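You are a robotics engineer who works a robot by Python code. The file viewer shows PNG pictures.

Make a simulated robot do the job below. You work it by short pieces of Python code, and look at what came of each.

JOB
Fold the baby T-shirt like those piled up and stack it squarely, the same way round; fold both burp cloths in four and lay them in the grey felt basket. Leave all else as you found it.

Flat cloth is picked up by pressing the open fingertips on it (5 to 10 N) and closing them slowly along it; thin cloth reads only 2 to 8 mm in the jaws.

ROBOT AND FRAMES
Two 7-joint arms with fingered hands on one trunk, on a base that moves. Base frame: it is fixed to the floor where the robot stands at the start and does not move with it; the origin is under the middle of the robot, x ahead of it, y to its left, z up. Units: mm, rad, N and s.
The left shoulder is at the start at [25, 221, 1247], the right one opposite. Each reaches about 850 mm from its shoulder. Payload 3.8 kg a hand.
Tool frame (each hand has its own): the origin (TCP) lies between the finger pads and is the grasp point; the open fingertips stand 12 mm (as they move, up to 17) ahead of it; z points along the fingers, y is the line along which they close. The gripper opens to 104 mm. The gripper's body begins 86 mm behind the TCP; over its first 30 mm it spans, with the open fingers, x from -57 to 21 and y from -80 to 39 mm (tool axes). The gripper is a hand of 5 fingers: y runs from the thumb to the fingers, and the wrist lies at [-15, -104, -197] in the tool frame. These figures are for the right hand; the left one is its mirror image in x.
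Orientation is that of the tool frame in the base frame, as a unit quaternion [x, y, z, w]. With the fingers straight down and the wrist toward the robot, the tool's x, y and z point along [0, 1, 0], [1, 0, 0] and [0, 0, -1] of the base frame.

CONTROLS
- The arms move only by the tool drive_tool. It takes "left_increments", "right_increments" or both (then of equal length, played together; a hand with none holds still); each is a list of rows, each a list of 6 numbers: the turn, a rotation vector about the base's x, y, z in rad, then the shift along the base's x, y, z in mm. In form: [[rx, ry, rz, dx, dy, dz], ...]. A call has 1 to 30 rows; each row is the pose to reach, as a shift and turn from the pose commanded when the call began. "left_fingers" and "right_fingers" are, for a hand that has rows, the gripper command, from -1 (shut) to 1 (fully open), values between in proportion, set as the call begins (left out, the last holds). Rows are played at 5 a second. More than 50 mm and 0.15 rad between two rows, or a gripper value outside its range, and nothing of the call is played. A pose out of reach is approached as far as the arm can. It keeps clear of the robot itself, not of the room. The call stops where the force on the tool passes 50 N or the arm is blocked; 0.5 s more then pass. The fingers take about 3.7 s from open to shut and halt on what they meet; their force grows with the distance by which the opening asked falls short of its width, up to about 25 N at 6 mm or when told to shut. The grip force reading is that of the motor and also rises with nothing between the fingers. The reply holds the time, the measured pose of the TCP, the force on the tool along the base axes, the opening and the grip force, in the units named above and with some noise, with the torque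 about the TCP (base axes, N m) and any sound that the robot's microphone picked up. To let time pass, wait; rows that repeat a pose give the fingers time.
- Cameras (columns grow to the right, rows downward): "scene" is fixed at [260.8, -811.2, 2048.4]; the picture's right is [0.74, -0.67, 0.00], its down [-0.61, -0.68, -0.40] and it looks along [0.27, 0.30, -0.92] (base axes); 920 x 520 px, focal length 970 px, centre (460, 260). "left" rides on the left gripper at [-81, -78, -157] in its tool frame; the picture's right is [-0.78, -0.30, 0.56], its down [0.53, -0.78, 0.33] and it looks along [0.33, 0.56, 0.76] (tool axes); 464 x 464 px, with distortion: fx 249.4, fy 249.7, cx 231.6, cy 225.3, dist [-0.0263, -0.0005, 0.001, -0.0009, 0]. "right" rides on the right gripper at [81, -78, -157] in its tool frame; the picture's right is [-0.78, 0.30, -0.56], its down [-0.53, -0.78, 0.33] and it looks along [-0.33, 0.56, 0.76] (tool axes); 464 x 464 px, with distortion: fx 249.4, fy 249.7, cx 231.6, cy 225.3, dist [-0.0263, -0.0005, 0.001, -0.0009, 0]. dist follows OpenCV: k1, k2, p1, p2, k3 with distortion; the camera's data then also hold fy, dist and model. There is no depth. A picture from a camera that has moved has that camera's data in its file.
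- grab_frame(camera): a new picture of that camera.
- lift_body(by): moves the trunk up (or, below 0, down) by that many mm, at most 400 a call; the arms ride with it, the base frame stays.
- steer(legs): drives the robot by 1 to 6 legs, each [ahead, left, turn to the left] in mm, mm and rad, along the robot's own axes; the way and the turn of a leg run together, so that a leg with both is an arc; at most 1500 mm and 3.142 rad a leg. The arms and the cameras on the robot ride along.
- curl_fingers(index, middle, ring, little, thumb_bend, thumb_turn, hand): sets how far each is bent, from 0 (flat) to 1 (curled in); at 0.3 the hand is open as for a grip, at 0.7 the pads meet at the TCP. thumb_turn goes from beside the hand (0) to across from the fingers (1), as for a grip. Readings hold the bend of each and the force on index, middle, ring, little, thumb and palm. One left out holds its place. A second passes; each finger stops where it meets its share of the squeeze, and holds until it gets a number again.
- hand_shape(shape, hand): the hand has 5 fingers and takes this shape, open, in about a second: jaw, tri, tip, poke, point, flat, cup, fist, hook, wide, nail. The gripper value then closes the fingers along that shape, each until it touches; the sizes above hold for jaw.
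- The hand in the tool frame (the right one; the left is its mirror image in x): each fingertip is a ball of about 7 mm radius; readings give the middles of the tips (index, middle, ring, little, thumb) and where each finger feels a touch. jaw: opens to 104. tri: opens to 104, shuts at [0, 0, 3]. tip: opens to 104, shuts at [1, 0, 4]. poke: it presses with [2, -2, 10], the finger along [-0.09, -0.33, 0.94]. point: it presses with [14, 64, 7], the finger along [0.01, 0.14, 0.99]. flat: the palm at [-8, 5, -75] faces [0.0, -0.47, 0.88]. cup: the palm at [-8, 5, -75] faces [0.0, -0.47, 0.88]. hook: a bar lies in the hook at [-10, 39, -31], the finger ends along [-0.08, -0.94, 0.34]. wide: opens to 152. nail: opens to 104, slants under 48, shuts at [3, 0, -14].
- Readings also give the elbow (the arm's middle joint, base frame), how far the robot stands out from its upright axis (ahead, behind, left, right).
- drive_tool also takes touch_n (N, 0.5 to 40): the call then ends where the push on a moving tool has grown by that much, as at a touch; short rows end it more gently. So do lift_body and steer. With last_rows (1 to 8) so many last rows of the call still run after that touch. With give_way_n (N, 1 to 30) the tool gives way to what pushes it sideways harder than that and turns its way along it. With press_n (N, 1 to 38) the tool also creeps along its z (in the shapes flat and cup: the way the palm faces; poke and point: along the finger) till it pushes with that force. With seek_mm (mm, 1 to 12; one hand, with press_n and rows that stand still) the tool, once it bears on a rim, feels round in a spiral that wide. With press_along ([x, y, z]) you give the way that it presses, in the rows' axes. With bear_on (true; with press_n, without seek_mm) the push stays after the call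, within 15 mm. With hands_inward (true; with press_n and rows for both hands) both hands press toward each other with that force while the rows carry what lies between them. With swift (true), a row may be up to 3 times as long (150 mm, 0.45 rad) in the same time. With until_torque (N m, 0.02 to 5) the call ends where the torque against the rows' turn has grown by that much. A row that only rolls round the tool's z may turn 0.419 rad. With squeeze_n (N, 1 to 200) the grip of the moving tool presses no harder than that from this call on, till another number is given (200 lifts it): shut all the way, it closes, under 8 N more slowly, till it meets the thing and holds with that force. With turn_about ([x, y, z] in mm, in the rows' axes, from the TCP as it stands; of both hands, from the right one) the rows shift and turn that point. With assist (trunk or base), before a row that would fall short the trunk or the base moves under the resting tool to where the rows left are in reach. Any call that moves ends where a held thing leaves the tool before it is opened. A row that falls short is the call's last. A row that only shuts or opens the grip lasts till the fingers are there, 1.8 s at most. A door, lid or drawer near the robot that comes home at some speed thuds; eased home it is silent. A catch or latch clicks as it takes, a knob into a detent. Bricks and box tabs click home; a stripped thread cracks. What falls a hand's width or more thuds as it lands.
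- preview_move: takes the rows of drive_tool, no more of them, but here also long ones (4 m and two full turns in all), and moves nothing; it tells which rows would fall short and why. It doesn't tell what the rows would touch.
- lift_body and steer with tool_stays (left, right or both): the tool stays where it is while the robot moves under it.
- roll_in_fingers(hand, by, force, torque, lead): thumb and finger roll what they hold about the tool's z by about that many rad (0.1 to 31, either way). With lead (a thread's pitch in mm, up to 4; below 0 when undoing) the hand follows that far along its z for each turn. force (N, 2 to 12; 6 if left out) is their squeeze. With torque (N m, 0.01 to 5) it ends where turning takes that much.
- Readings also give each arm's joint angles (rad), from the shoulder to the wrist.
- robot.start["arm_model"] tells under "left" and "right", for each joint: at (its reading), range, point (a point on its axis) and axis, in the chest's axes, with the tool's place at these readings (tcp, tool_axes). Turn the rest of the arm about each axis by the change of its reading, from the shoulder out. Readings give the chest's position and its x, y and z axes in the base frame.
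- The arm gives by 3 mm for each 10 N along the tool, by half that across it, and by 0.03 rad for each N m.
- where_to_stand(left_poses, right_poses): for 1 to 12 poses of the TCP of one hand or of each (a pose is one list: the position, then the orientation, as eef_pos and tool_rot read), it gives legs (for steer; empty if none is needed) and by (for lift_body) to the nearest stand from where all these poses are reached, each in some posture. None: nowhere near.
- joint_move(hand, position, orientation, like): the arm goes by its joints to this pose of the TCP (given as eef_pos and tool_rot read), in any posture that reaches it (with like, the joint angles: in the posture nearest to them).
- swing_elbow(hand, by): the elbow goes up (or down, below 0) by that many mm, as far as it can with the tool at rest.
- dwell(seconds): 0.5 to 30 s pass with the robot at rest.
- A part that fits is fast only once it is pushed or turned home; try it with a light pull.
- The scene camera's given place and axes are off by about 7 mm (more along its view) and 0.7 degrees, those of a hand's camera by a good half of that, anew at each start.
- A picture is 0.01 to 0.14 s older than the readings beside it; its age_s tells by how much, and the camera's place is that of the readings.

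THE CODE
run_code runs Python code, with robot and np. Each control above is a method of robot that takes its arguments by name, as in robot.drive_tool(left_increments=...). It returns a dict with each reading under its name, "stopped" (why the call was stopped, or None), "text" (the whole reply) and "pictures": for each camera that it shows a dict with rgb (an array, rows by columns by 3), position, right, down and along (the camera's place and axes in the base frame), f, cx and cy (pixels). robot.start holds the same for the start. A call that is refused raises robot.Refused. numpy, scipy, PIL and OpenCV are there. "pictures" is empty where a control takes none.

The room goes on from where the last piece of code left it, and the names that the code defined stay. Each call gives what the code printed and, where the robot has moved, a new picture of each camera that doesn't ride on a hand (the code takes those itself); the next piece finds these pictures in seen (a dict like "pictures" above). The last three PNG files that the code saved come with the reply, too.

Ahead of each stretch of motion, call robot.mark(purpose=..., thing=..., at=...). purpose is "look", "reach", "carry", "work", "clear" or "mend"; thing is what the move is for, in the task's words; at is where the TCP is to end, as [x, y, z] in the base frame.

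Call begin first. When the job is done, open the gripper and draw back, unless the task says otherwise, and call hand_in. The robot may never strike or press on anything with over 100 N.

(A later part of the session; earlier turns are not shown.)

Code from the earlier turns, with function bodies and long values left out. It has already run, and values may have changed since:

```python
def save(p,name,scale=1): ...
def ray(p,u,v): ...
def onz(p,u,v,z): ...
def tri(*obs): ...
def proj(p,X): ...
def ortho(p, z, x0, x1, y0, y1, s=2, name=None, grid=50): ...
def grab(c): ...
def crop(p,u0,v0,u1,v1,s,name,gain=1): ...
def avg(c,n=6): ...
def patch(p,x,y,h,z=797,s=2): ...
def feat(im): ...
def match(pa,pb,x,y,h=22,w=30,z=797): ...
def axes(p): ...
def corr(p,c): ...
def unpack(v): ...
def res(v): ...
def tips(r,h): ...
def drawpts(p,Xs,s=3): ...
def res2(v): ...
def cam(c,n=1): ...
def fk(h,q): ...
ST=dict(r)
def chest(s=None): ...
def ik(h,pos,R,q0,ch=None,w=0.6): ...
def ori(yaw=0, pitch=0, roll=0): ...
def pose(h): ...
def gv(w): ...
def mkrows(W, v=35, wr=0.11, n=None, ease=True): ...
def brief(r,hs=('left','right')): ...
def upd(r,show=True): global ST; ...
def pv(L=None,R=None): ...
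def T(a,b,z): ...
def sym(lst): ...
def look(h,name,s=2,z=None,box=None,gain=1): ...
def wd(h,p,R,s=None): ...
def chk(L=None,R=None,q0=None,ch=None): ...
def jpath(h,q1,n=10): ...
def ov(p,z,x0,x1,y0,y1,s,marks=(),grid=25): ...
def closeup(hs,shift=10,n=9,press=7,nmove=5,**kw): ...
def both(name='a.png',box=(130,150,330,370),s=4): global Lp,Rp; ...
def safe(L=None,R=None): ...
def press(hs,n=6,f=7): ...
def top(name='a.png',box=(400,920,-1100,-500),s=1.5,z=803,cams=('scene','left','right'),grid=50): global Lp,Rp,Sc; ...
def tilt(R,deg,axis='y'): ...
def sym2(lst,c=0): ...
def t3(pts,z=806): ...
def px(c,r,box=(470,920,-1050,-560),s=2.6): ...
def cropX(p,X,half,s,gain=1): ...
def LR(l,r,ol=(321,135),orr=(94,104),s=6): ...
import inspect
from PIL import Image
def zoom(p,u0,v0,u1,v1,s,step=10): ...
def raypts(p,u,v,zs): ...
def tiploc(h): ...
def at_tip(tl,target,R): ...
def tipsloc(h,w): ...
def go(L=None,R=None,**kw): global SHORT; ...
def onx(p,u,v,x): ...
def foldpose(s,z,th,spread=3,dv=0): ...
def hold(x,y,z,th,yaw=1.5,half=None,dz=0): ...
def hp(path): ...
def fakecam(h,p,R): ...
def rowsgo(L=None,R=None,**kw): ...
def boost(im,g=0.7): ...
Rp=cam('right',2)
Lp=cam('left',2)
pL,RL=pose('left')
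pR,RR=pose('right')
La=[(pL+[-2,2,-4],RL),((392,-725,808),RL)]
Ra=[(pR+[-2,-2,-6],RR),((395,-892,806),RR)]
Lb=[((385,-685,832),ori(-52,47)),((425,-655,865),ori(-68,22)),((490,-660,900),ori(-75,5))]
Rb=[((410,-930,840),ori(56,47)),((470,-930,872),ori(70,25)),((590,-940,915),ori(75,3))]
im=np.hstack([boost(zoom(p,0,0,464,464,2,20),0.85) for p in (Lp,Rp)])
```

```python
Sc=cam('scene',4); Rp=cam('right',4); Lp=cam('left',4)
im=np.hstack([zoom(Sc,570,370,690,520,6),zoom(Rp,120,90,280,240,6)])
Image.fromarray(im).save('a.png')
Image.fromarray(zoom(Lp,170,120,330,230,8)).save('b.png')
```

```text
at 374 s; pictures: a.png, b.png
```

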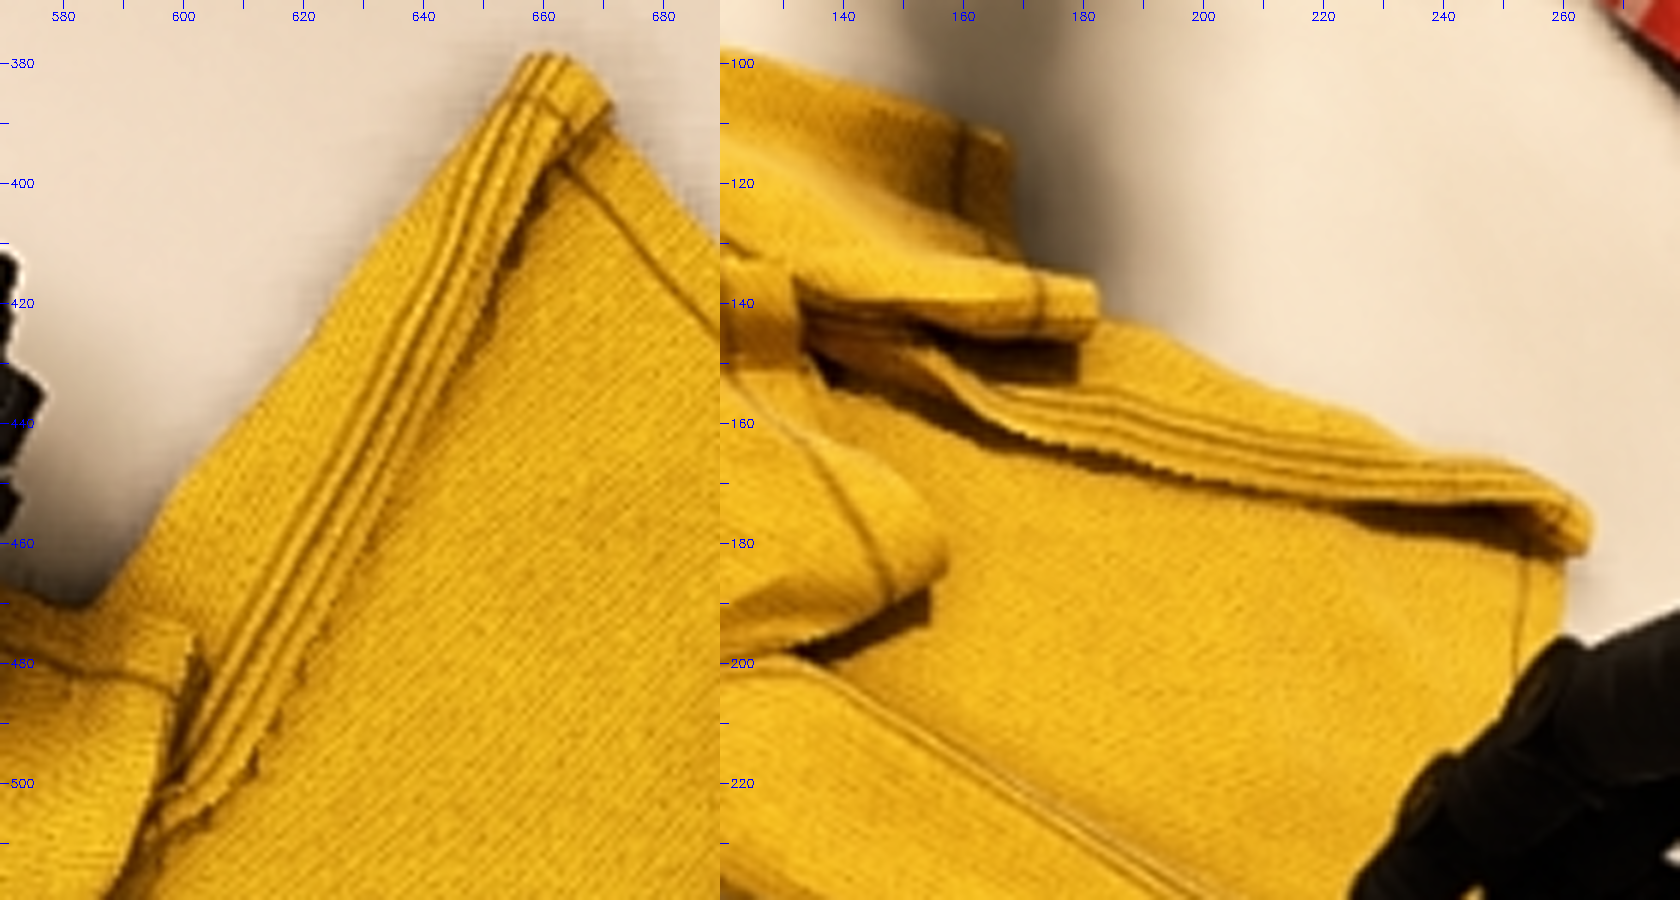

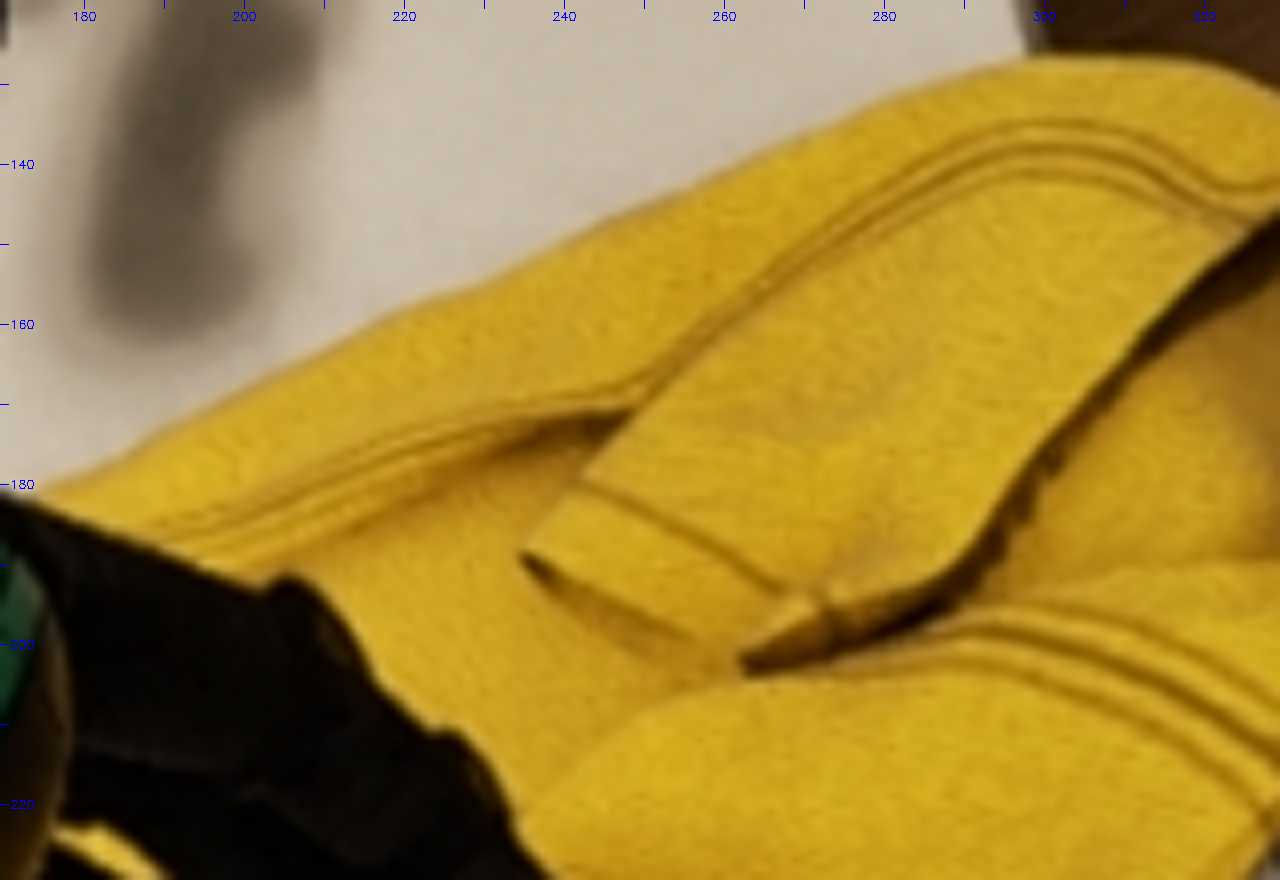

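```python
robot.mark(purpose='mend',thing='baby T-shirt',at=[518,-693,822])
r=robot.steer(legs=[[58,25,0]]); upd(r); print(ST['robot x, y, heading'],ST['chest position'])
RLs=ori(-74,0); RRh=ori(92,20)
thL=tipsloc('left',22)[3]; thR=tipsloc('right',30)[3]
pl=at_tip(thL,(510,-677,819),RLs); pr=at_tip(thR,(685,-747,813.5),RRh)
print(pl,pr)
Lw=[(pl+[0,0,35],RLs),(pl,RLs)]; Rw=[(pr+[-5,-25,55],ori(88,15)),(pr,RRh)]
print(pv(L=Lw,R=Rw))
# end poses
print(pv(L=[(pl,RLs),((500,-760,875),ori(-80,-5)),((485,-825,835),ori(-85,-18))],R=[(pr,RRh),((684,-750,870),ori(90,25)),((680,-815,828),ori(85,45))]))
```

```text
t 375.6 stopped: None
  left [549.1, -633.2, 899.9] ypr [-75.   5.  -0.] F [0.2, 0.4, -0.7] w 48.4 g 0.0 ff [0.1, 0.0, 0.0, 0.1, 0.0, 0.0] q [0.67, 1.12, -0.79, 2.11, -1.57, 1.0, 2.52] el [282.0, -296.9, 1082.0]
  right [648.5, -913.7, 914.5] ypr [75.  3.  0.] F [0.1, -0.6, -0.1] w 46.8 g 0.0 ff [0.0, 0.1, 0.0, 0.0, 0.0, 0.0] q [0.79, 0.83, -0.68, 1.75, 1.49, -1.27, -0.71] el [354.8, -1194.0, 1045.1]
[156.4, -775.6, 0.025] [156.2, -774.3, 1196.8]
[ 515.0993 -694.7833  821.5   ] [ 684.292  -726.7243  823.5447]
every row is in reach
left fingertips at the last pose, as now bent (base frame): [[517.0, -727.0, 819.0], [533.0, -722.0, 819.0], [549.0, -717.0, 823.0], [564.0, -716.0, 835.0], [505.0, -665.0, 819.0]]
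right fingertips at the last pose, as now bent (base frame): [[676.0, -697.0, 831.0], [693.0, -696.0, 831.0], [710.0, -697.0, 835.0], [725.0, -698.0, 848.0], [684.0, -756.0, 811.0]]
None
every row is in reach
left fingertips at the last pose, as now bent (base frame): [[480.0, -854.0, 823.0], [497.0, -853.0, 823.0], [514.0, -852.0, 826.0], [529.0, -858.0, 837.0], [481.0, -794.0, 843.0]]
right fingertips at the last pose, as now bent (base frame): [[675.0, -790.0, 848.0], [692.0, -792.0, 848.0], [709.0, -796.0, 851.0], [723.0, -804.0, 862.0], [677.0, -836.0, 804.0]]
None
at 376 s; pictures: scene
```

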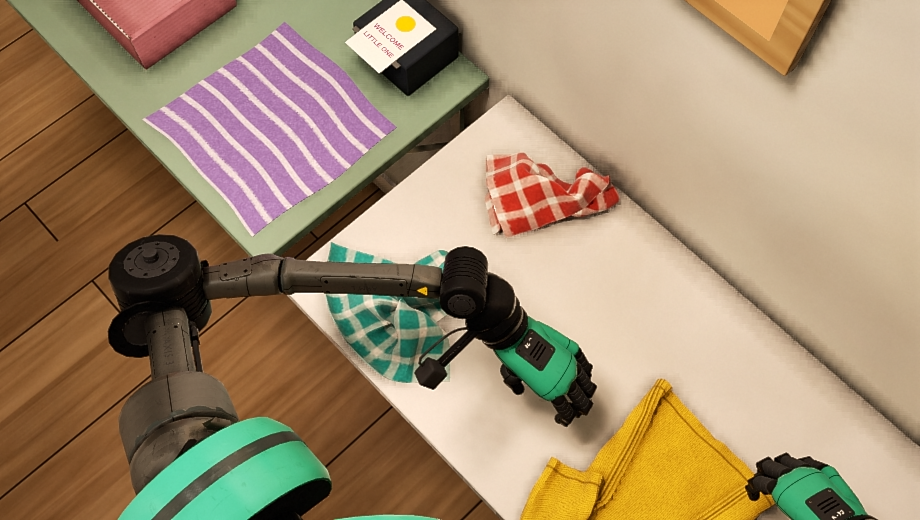

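```python
pr=at_tip(thR,(685,-747,821),RRh)
Lw=[(pl+[0,0,35],RLs),(pl,RLs)]; Rw=[(pr+[-5,-25,50],ori(88,15)),(pr,RRh)]
go(L=Lw,R=Rw,v=32,lw=22,rw=30,show=False)
assert not SHORT
go(R=[(pr+[0,0,-9],RRh)],n=4,ease=False,touch_n=1.2)
print(np.round(tips(ST,'right'),1))
press(['left'],4,7)
closeup(['left'],10,n=7,press=6,nmove=4)
Sc=cam('scene',2); Rp=cam('right',2); Lp=cam('left',2)
im=np.hstack([zoom(Lp,170,190,330,350,5),zoom(Rp,130,190,290,350,5)])
Image.fromarray(im).save('a.png')
```

```text
t 380.1 stopped: stopped in row 4 (right hand): the force on the tool changed by as much as was asked; the commanded pose now lies on the row's line, as far along as the tool got
  left [513.4, -695.4, 822.3] ypr [-74.   0.   0.] F [-0.1, 0.1, -0.2] w 22.4 g 0.0 ff [0.1, 0.0, 0.0, 0.0, 0.0, 0.1] q [0.61, 0.93, -0.98, 2.12, -1.99, 0.97, 2.76] el [296.0, -330.9, 1033.1]
  right [683.5, -726.3, 823.1] ypr [92. 20. -0.] F [0.0, -0.2, 0.7] w 28.6 g 0.0 ff [0.0, 0.0, 0.0, 0.1, 0.1, 0.0] q [0.85, 0.24, -0.77, 1.09, 1.58, -1.16, -1.29] el [412.0, -1041.0, 997.1]
   right joints allow a turn about the tool's z of: [2.967, -0.698] | stopped in row 4 (right hand): the force on the tool changed by as much as was asked; the commanded pose now lies on the row's line, as far along as the tool got
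[[ 676.9 -704.7  827.2]
 [ 693.4 -704.4  826.6]
 [ 710.7 -703.3  830.7]
 [ 725.6 -706.   842. ]
 [ 684.6 -746.9  812.8]]
t 381.4 stopped: None
  left [514.1, -696.7, 814.0] ypr [-74.   1.   0.] F [-0.2, 0.3, 6.6] w 22.6 g 0.0 ff [0.0, 0.1, 0.0, 0.1, 0.0, 0.0] q [0.6, 0.92, -0.98, 2.1, -2.0, 0.95, 2.74] el [294.0, -333.0, 1030.0]
  right [684.0, -725.9, 823.1] ypr [92. 20. -0.] F [0.4, -0.3, 0.6] w 29.4 g 0.1 ff [0.0, 0.0, 0.1, 0.0, 0.0, 0.1] q [0.85, 0.24, -0.77, 1.08, 1.58, -1.16, -1.29] el [411.9, -1040.1, 998.1]
   left joints allow a turn about the tool's z of: [6.109, -0.175]
t 383.3 stopped: None
  left [516.8, -705.4, 814.4] ypr [-74.   0.   0.] F [0.0, 0.6, 5.7] w 0.0 g 25.0 ff [0.0, 0.1, 0.0, 0.0, 0.1, 0.0] q [0.61, 0.89, -0.99, 2.09, -2.02, 0.97, 2.76] el [300.1, -340.2, 1024.0]
  right [684.0, -726.0, 823.5] ypr [92. 20. -0.] F [0.1, -0.5, 1.0] w 26.8 g 0.1 ff [0.0, 0.0, 0.0, 0.0, 0.0, 0.0] q [0.85, 0.24, -0.77, 1.09, 1.58, -1.16, -1.29] el [411.9, -1040.1, 998.1]
   left joints allow a turn about the tool's z of: [6.109, -0.175]
at 384 s; pictures: scene, a.png
```

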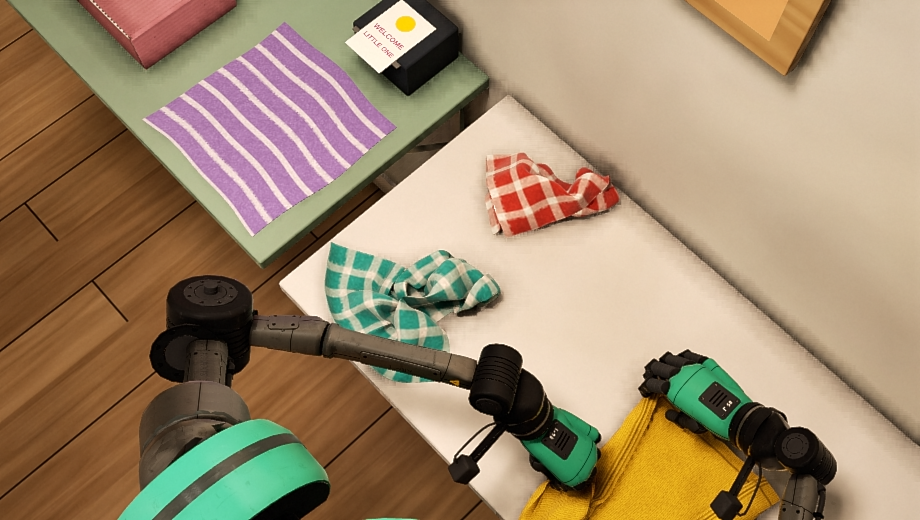

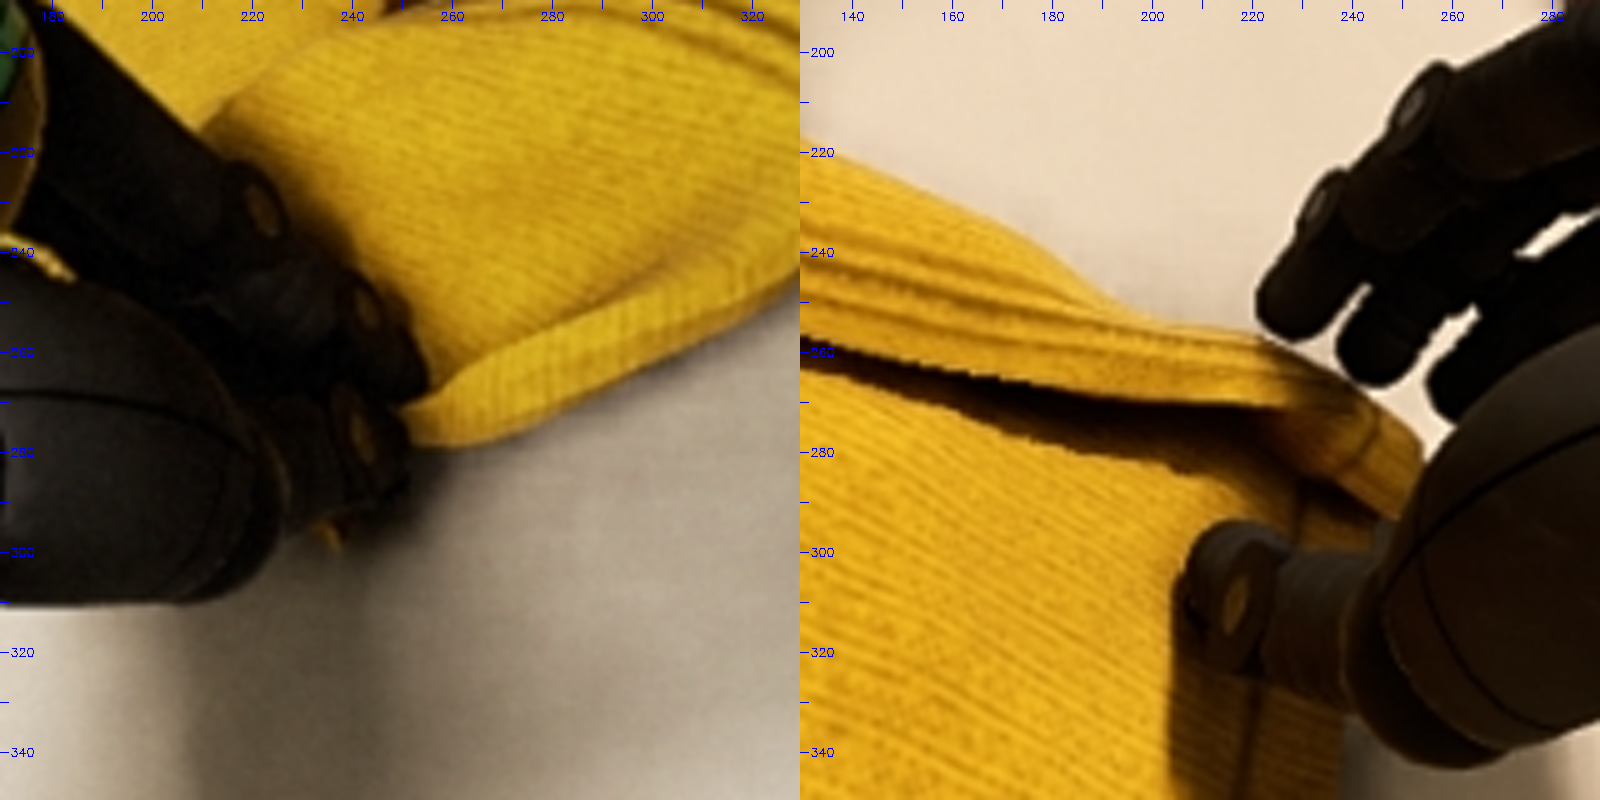

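```python
pR,RR=pose('right')
go(R=[(pR+[0,4,1.8],RR),(pR+[-3,22,1.8],RR)],n=4,ease=False,show=False)
Rp=cam('right',2); a=zoom(Rp,130,190,290,350,5)
pR,RR=pose('right'); th=tips(ST,'right')[4]; print(th)
pf=at_tip(np.array([0,-8,3]),th+[0,-2,2],RR)
go(R=[(pf,RR)],n=5,ease=False,hold=3,rw=0)
Rp=cam('right',2); b=zoom(Rp,130,190,290,350,5)
Image.fromarray(np.hstack([a,b])).save('a.png')
top('b.png',box=(400,760,-950,-640),s=1.9,z=806,cams=('scene','right'))
```

```text
[ 681.9194 -724.3302  814.1887]
t 386.6 stopped: None
  left [516.6, -705.4, 814.5] ypr [-74.   0.   0.] F [-0.3, 0.4, 5.3] w 0.0 g 25.1 ff [0.0, 0.0, 0.0, 0.0, 0.0, 0.1] q [0.61, 0.89, -0.99, 2.09, -2.02, 0.97, 2.77] el [300.1, -340.2, 1024.0]
  right [681.8, -720.3, 821.9] ypr [92. 20. -0.] F [-0.2, 0.3, -0.3] w 0.0 g 25.0 ff [0.1, 0.1, 0.1, 0.0, 0.1, 0.1] q [0.84, 0.23, -0.77, 1.09, 1.57, -1.16, -1.28] el [410.9, -1037.2, 995.7]
   right joints allow a turn about the tool's z of: [2.793, -0.698]
at 387 s; pictures: scene, a.png, b.png
```

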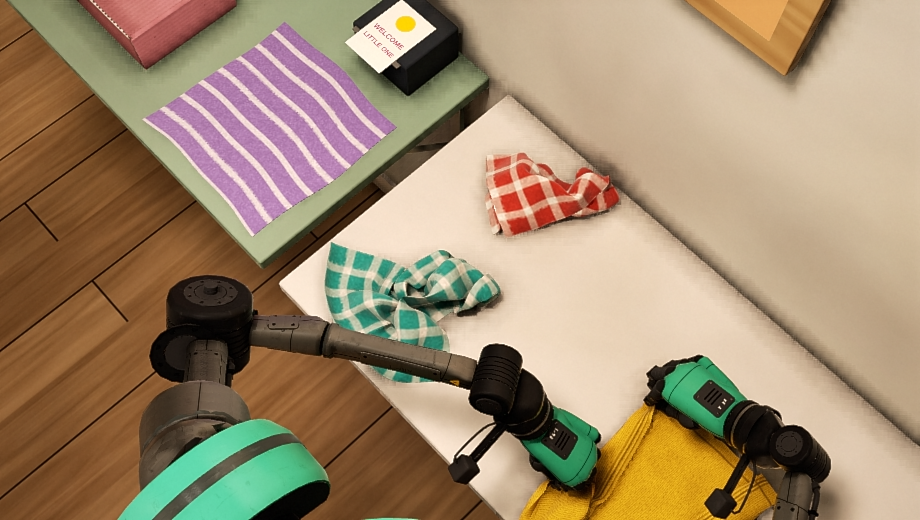

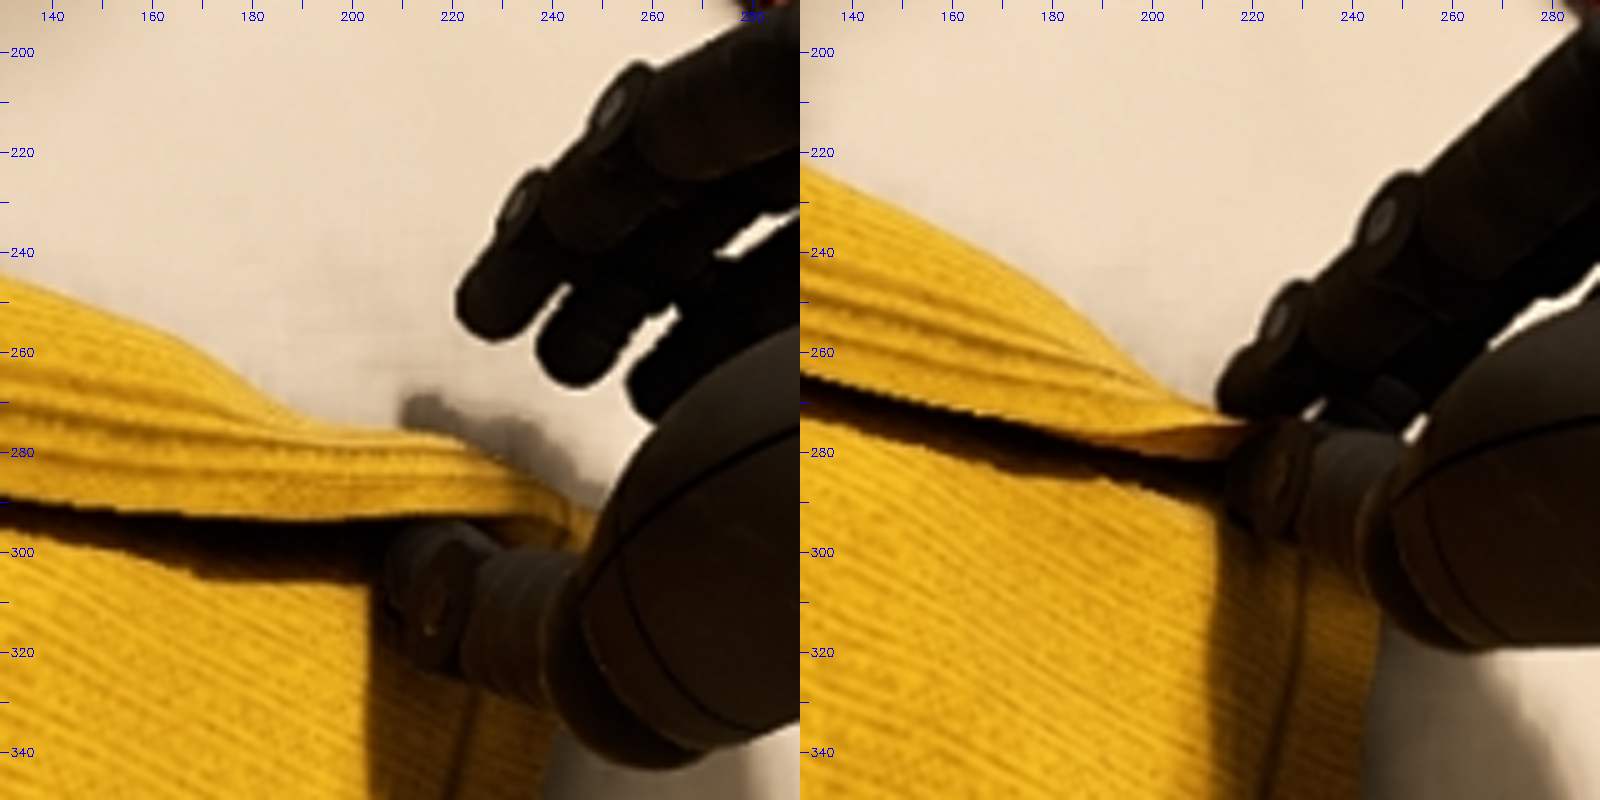

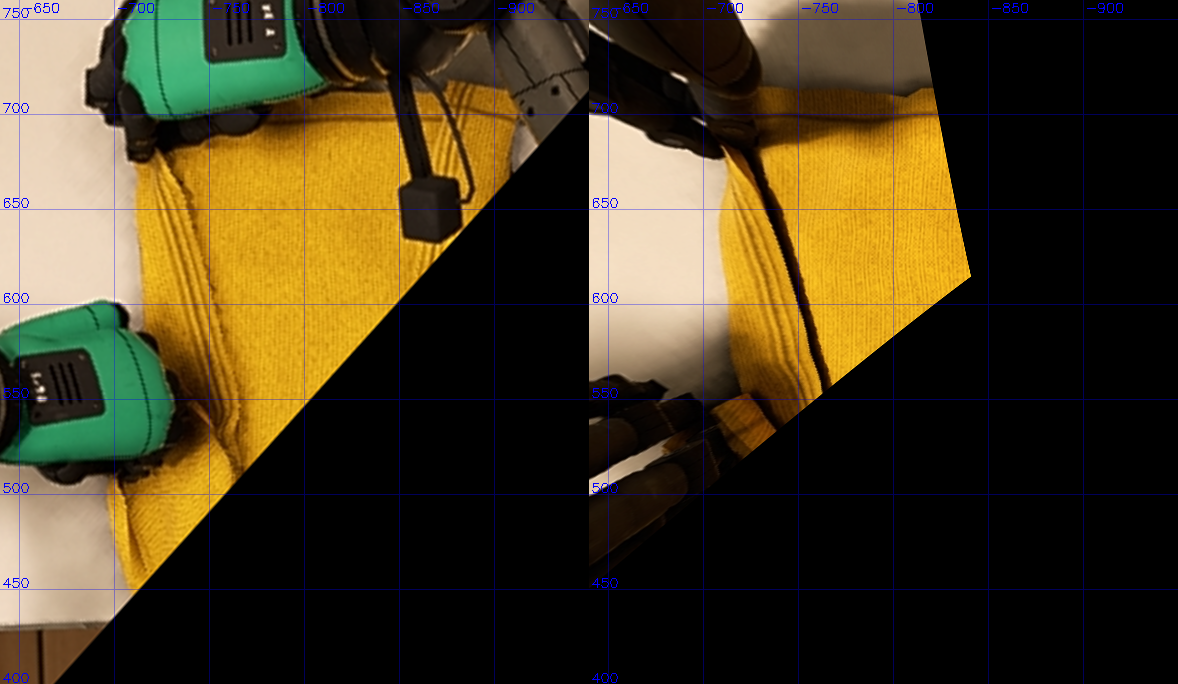

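```python
Lw=[((512,-718,842),ori(-76,-3)),((505,-750,864),ori(-80,-6)),((497,-792,860),ori(-83,-12)),((492,-820,843),ori(-85,-17))]
Rw=[((682,-727,838),ori(91,22)),((682,-748,851),ori(90,27)),((680,-773,845),ori(87,35)),((679,-789,833),ori(85,42))]
assert safe(L=Lw,R=Rw)
robot.mark(purpose='mend',thing='baby T-shirt',at=[679,-795,828])
go(L=Lw,R=Rw,v=13,wr=0.07)
top('a.png',box=(380,760,-950,-640),s=1.9,z=806)
im=np.hstack([boost(zoom(p,0,0,464,464,2,20),0.85) for p in (Lp,Rp)])
Image.fromarray(im).save('b.png')
```

```text
t 390.0 stopped: None
  left [492.1, -819.4, 841.1] ypr [-85. -17.  -0.] F [0.1, 0.7, 0.1] w 0.0 g 24.7 ff [0.0, 0.0, 0.0, 0.1, 0.1, 0.1] q [0.89, 0.37, -1.22, 1.91, -2.19, 1.46, 2.97] el [398.2, -470.1, 1003.0]
  right [679.3, -788.7, 832.5] ypr [85. 42. -0.] F [-0.4, -0.1, -0.4] w 0.0 g 25.5 ff [0.1, 0.0, 0.0, 0.0, 0.2, 0.1] q [0.6, 0.32, -0.47, 1.12, 1.89, -1.21, -1.59] el [360.0, -1071.9, 961.1]
   left joints allow a turn about the tool's z of: [2.793, -0.349] | right joints allow a turn about the tool's z of: [0.873, -1.571]
at 391 s; pictures: scene, a.png, b.png
```

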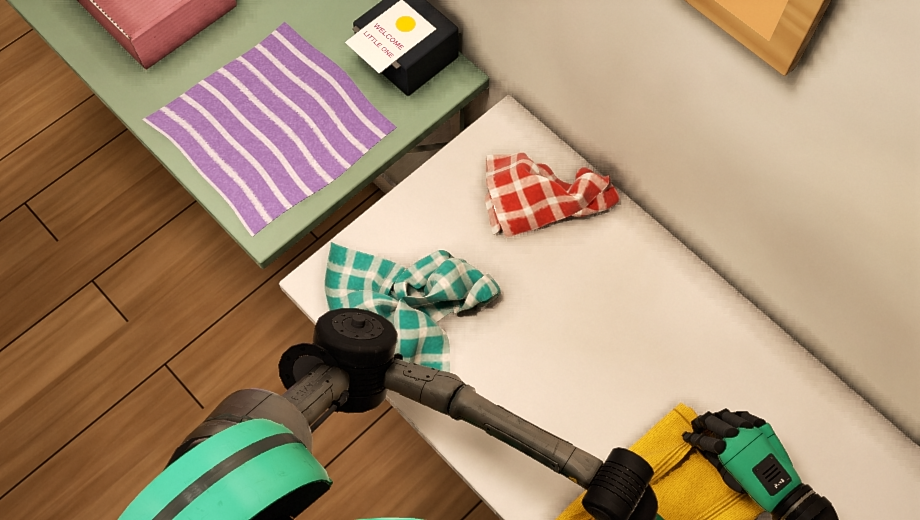

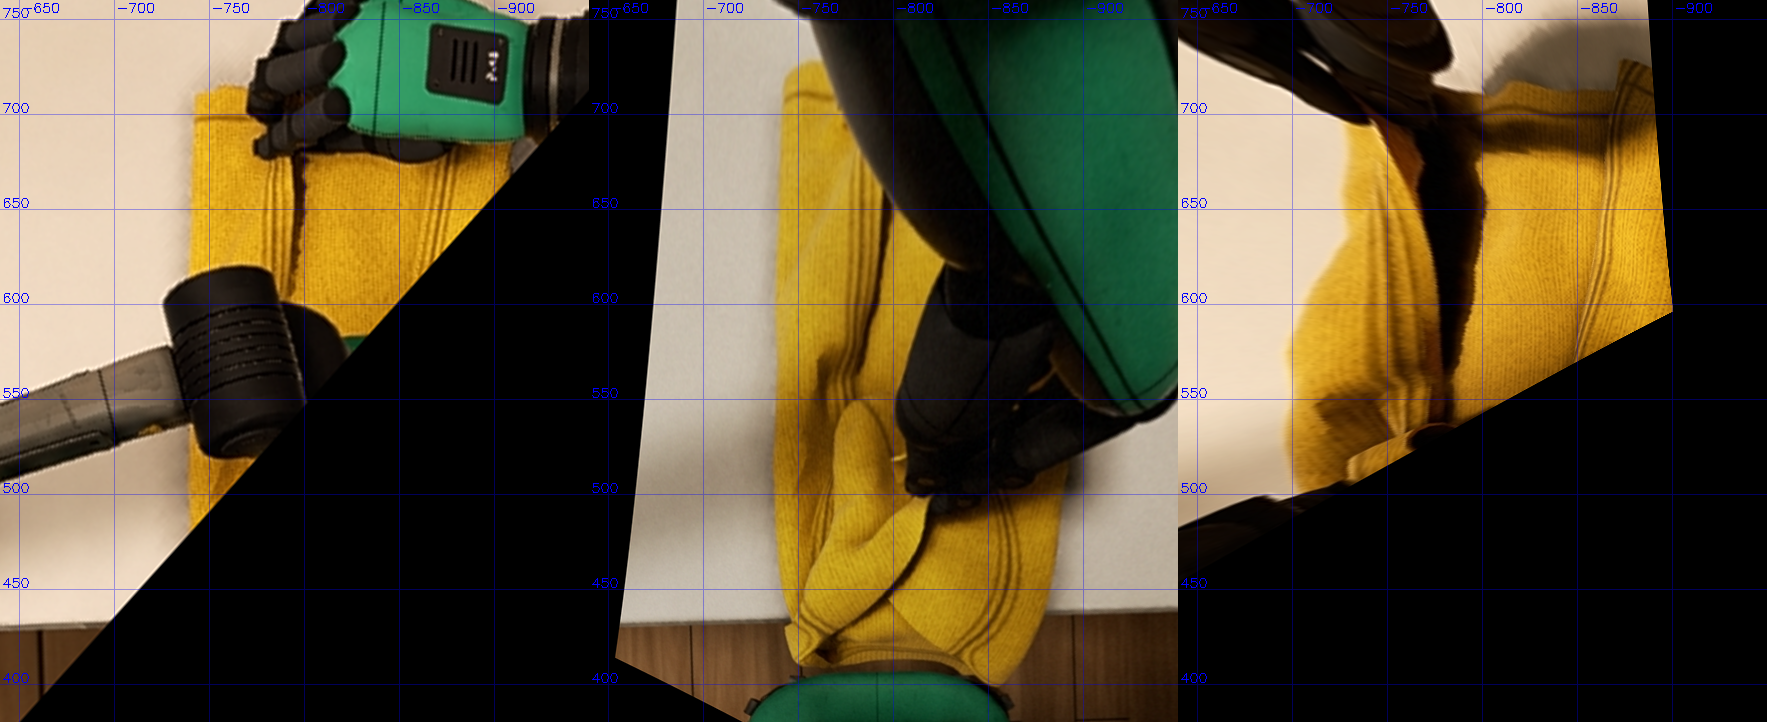

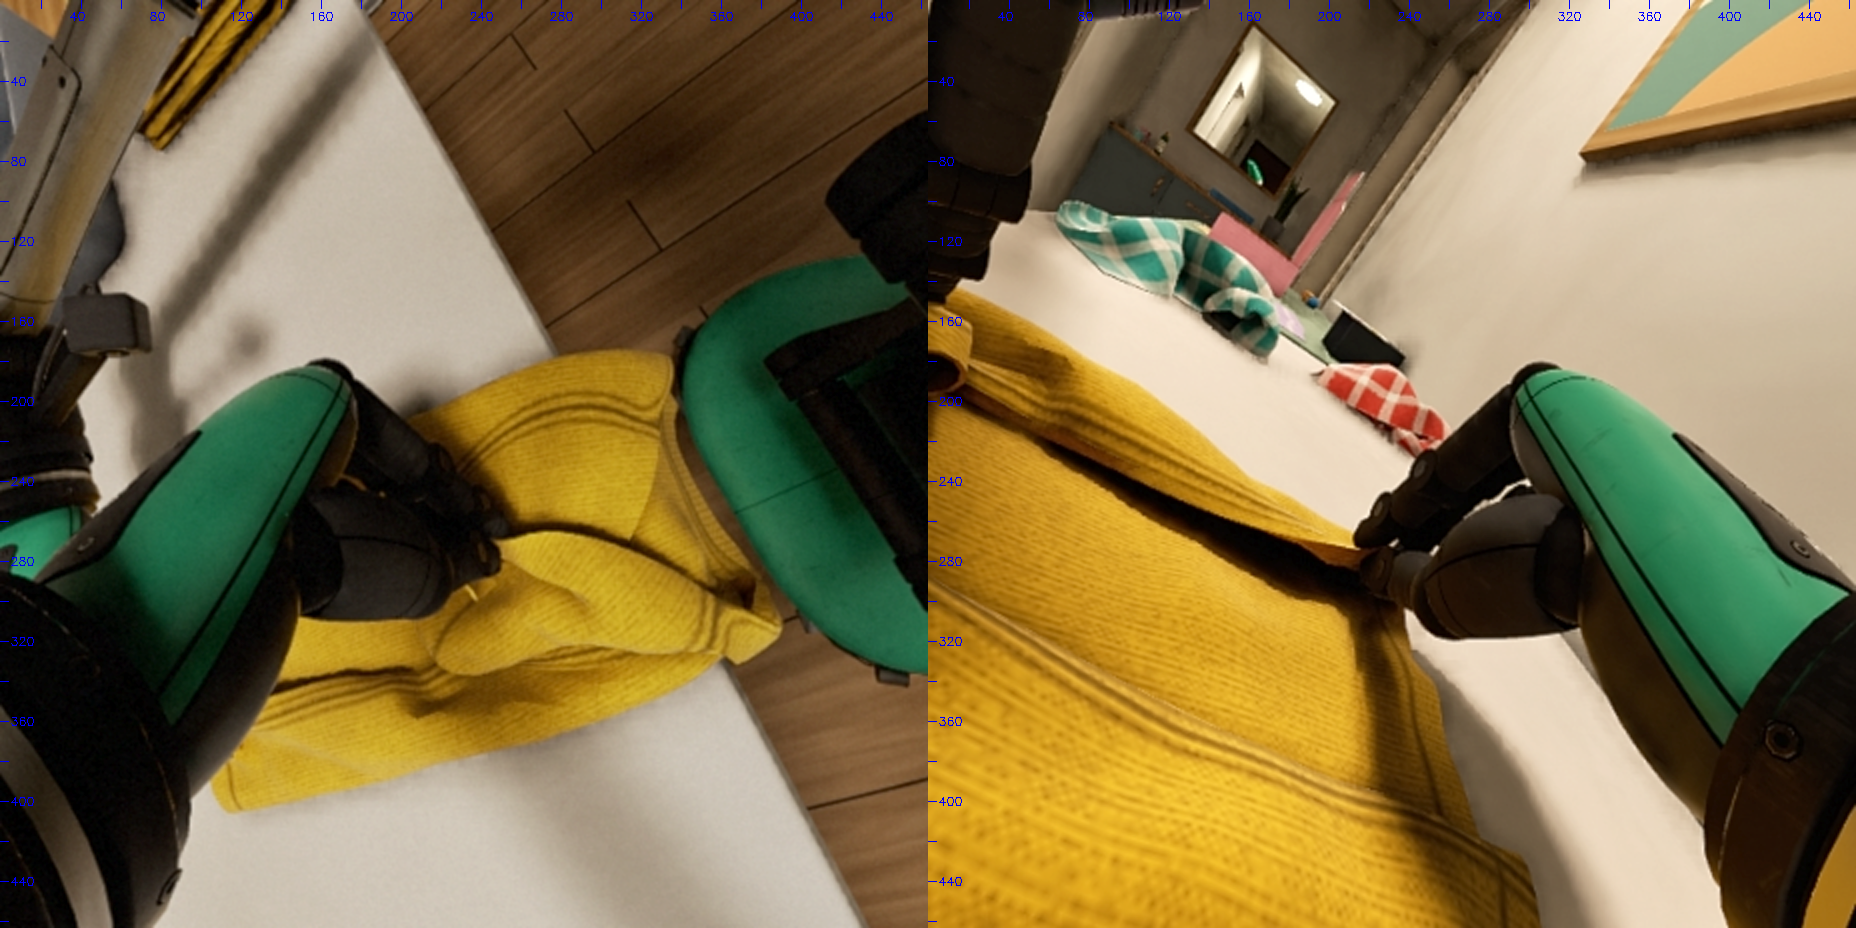

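```python
Lw=[((496,-820,838),ori(-85,-17)),((497,-820,834),ori(-85,-17))]
Rw=[((679,-803,832),ori(85,43)),((678,-812,826),ori(85,44))]
assert safe(L=Lw,R=Rw)
go(L=Lw,R=Rw,n=5,ease=False,show=False)
pL,RL=pose('left'); pR,RR=pose('right')
# open; right thumb slides out inward from under the edge
Lw=[(pL+[0,0,10],ori(-85,-10))]; Rw=[(pR+[0,-12,8],ori(85,30))]
go(L=Lw,R=Rw,n=6,ease=False,lw=24,rw=26,show=False)
Lw=[((505,-812,880),ori(-80,-5)),((600,-690,930),ori(-45,0))]
Rw=[((680,-838,865),ori(82,22)),((640,-950,930),ori(45,0))]
assert safe(L=Lw,R=Rw)
robot.mark(purpose='clear',thing='baby T-shirt',at=[640,-950,930])
go(L=Lw,R=Rw,v=30,lw=30,rw=30)
top('a.png',box=(380,760,-950,-680),s=2.1,z=806)
im=np.hstack([boost(zoom(p,0,0,464,464,2,20),0.85) for p in (Lp,Rp)])
Image.fromarray(im).save('b.png')
```

```text
t 400.3 stopped: None
  left [599.8, -690.3, 929.9] ypr [-45.  -0.   0.] F [0.2, 0.1, -0.2] w 29.1 g 0.0 ff [0.1, 0.0, 0.1, 0.0, 0.0, 0.0] q [0.43, 0.34, -0.36, 2.12, -2.48, 1.62, 3.0] el [307.0, -463.0, 940.1]
  right [639.1, -950.8, 930.0] ypr [45. -0.  0.] F [-0.3, 0.1, -0.2] w 32.0 g 0.1 ff [0.1, 0.1, 0.1, 0.0, 0.1, 0.1] q [0.65, 0.97, -0.57, 2.0, 1.18, -1.19, -0.08] el [318.1, -1224.0, 1055.0]
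   left joints allow a turn about the tool's z of: [6.283, -0.175] | right joints allow a turn about the tool's z of: [2.793, -2.967]
at 400 s; pictures: scene, a.png, b.png
```

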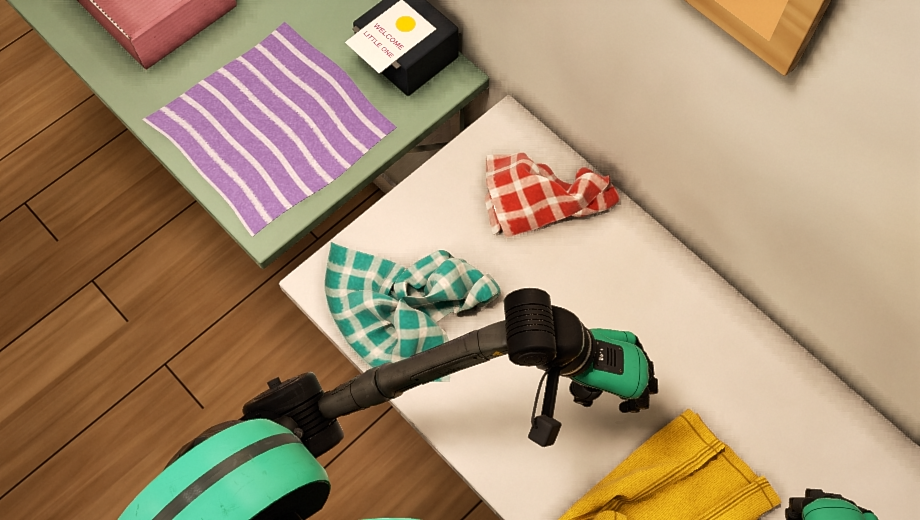

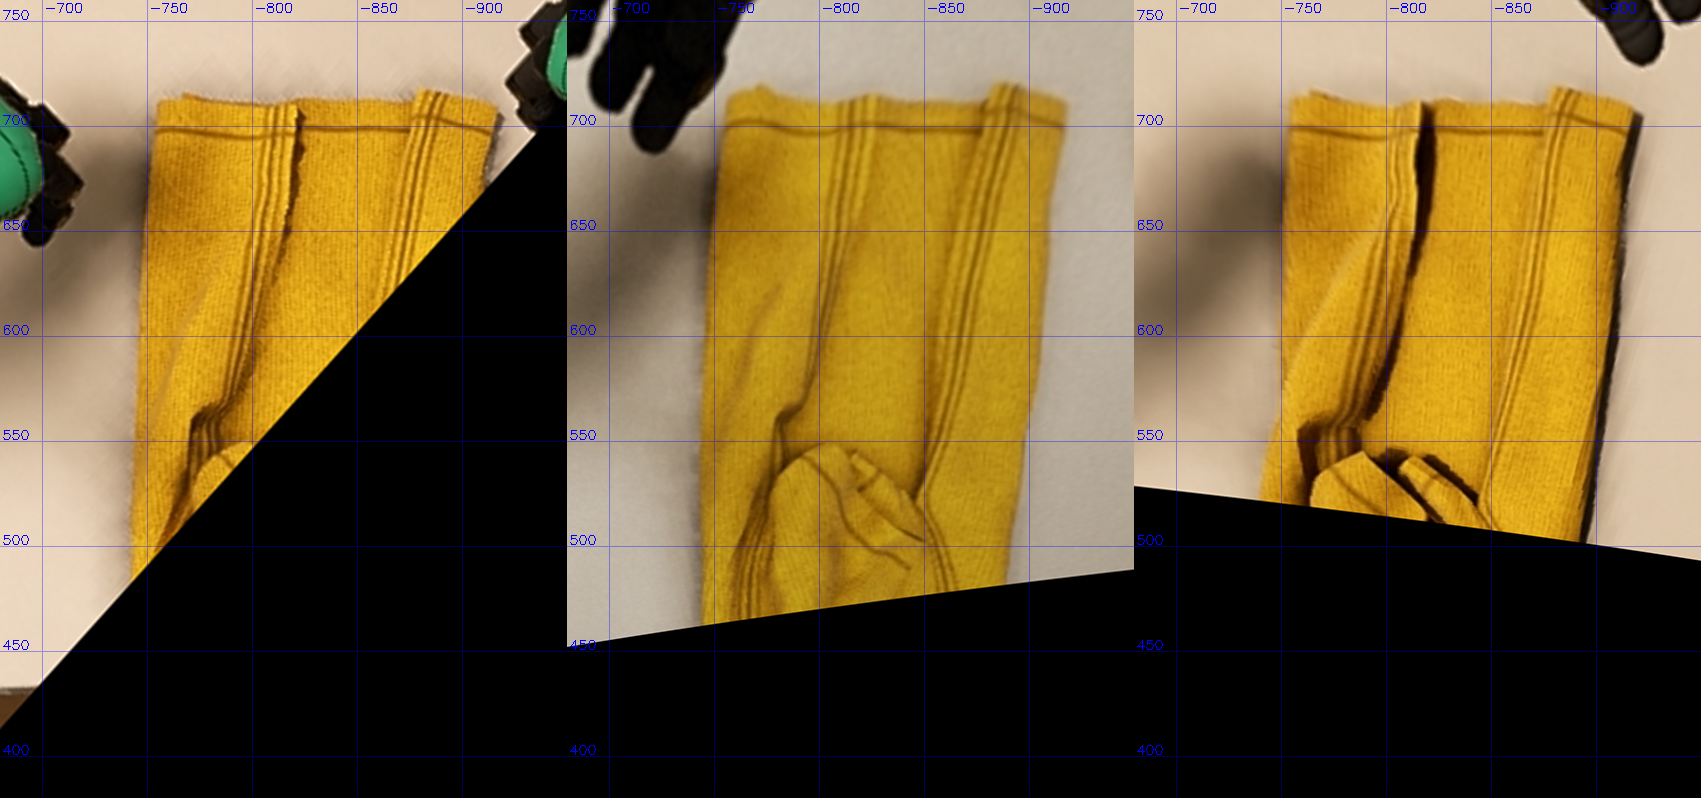

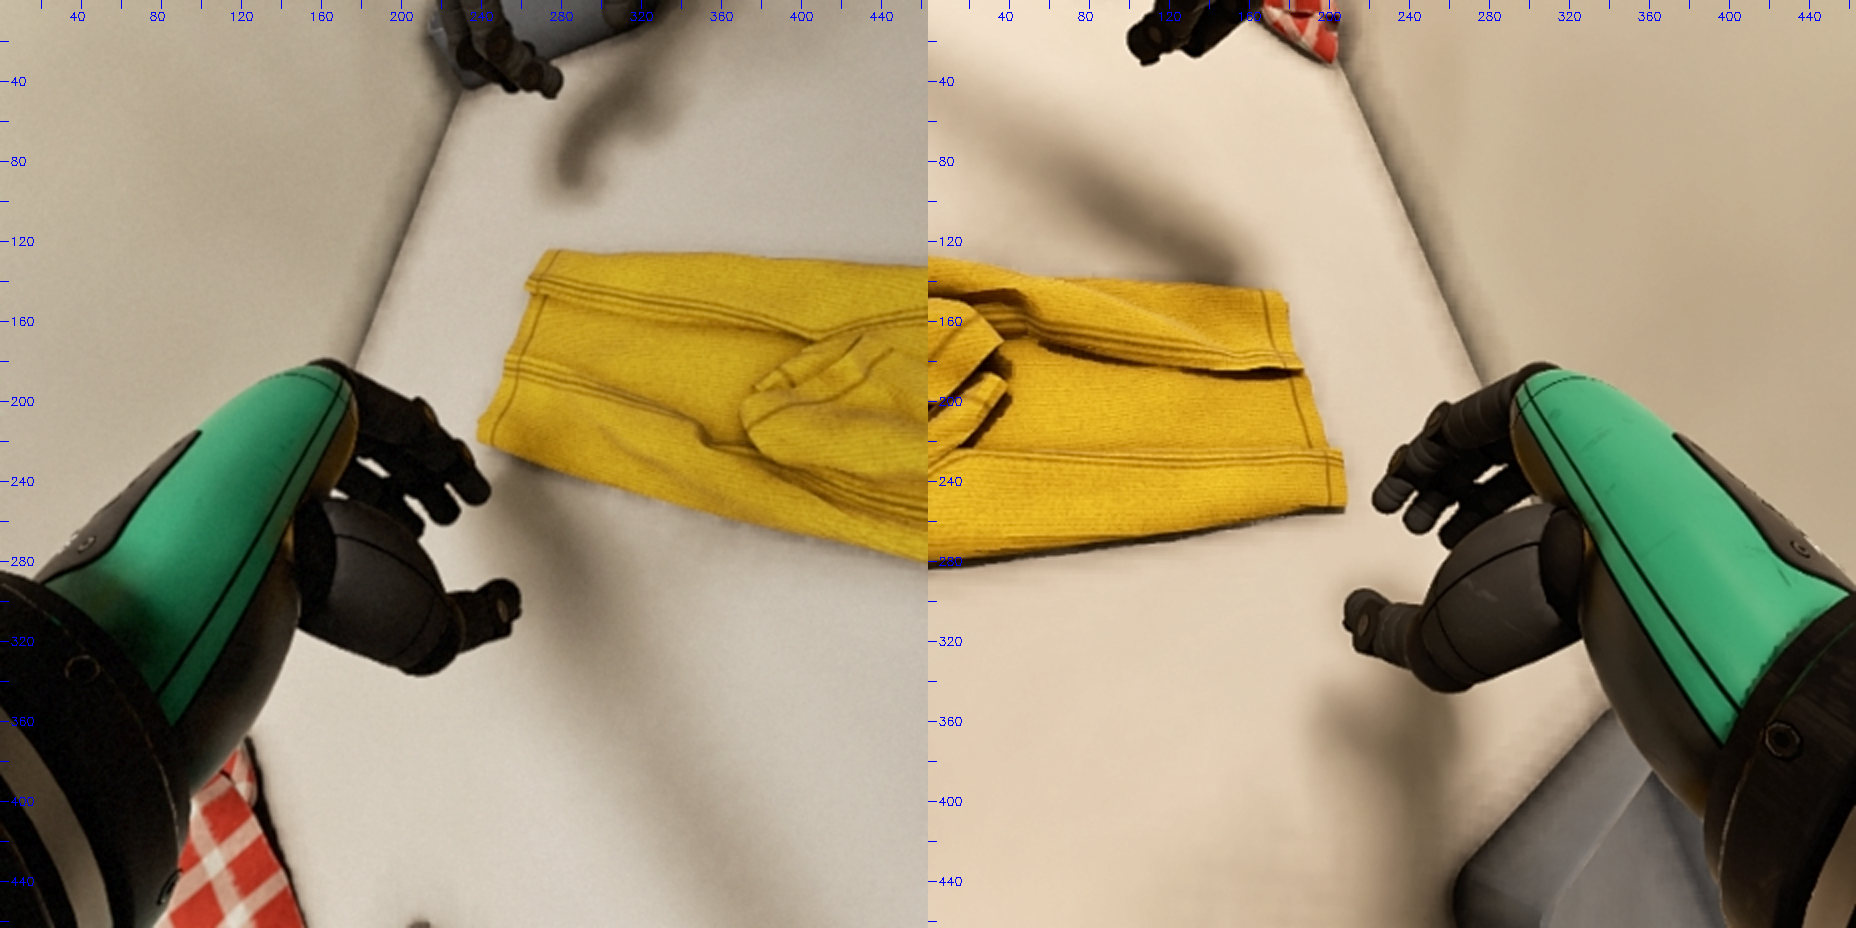

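```python
AX=-4.7
def ypr(R):
    y=R.apply([0,1,0]); return None
RLh=ori(AX-18,-3,-12); RRh=ori(AX+18,-3,12)
for h,R in (('left',RLh),('right',RRh)):
    print(h,np.round(R.apply(tipsloc(h,24)),1),'cam',np.round(R.apply([81 if h=='right' else -81,-78,-157])),'wrist',np.round(R.apply([-15 if h=='right' else 15,-104,-197])))
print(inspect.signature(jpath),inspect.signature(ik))
res=ik('left',np.array([690,-770,930.]),RLh,np.array([0.8,0.6,-0.6,1.7,1.0,-1.3,0.2])); print(res)
```

```text
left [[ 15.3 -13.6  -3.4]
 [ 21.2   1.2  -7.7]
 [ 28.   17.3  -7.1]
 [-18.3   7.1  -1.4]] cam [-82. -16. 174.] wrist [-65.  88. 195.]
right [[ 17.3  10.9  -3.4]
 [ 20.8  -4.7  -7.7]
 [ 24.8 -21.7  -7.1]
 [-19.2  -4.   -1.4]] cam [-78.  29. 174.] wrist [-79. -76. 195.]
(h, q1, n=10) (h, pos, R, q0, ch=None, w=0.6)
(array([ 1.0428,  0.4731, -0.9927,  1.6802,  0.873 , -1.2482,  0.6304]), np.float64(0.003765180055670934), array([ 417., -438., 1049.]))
at 400 s; pictures: none, as the robot has not moved
```

```python
robot.mark(purpose='reach',thing='baby T-shirt',at=[701,-778,822])
r=robot.steer(legs=[[-66,-50,-0.02]]); upd(r); print(ST['robot x, y, heading'],ST['chest position'])
RLh=ori(AX-24,2,-8); RRh=ori(AX+24,2,8)
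q1,e,el=ik('left',np.array([670,-765,930.]),RLh,np.array([0.9,0.5,-0.7,1.6,1.0,-1.3,0.3])); print(np.round(q1,2),e)
print(jpath('left',q1,10))
```

```text
t 401.8 stopped: None
  left [534.9, -750.3, 930.2] ypr [-46.   0.   0.] F [0.1, 0.2, -0.3] w 29.1 g 0.1 ff [0.0, 0.0, 0.0, 0.0, 0.0, 0.0] q [0.43, 0.34, -0.36, 2.12, -2.48, 1.62, 3.0] el [247.0, -517.0, 940.0]
  right [570.9, -1010.8, 931.2] ypr [44. -0.  0.] F [-0.5, -0.3, -0.2] w 32.0 g 0.1 ff [0.0, 0.0, 0.0, 0.0, 0.0, 0.0] q [0.65, 0.96, -0.57, 2.0, 1.18, -1.2, -0.08] el [246.1, -1278.1, 1054.2]
[92.8, -828.7, 0.003] [88.2, -827.1, 1197.0]
[ 1.01  0.57 -0.9   1.6   0.96 -1.14  0.32] 0.0015752823870954517
0.0 [ 535. -751.  931.] z_tool [ 0.  0. -1.] el [ 246. -518.  940.]
0.1 [ 536. -825.  971.] z_tool [ 0.13 -0.28 -0.95] el [ 260. -513.  949.]
0.2 [ 532. -880. 1031.] z_tool [ 0.19 -0.57 -0.79] el [ 272. -508.  958.]
0.3 [ 540. -906. 1099.] z_tool [ 0.24 -0.8  -0.55] el [ 284. -503.  968.]
0.4 [ 570. -906. 1158.] z_tool [ 0.34 -0.89 -0.31] el [ 296. -498.  978.]
0.5 [ 623. -886. 1190.] z_tool [ 0.49 -0.86 -0.18] el [ 306. -494.  990.]
0.6 [ 684. -857. 1181.] z_tool [ 0.64 -0.74 -0.22] el [ 316. -489. 1001.]
0.7 [ 734. -827. 1133.] z_tool [ 0.69 -0.59 -0.42] el [ 324. -484. 1013.]
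0.8 [ 751. -803. 1059.] z_tool [ 0.58 -0.44 -0.69] el [ 332. -479. 1026.]
0.9 [ 728. -783.  984.] z_tool [ 0.31 -0.29 -0.91] el [ 339. -474. 1039.]
1.0 [ 670. -765.  930.] z_tool [-0.04 -0.14 -0.99] el [ 345. -469. 1052.]
None
at 402 s; pictures: scene
```

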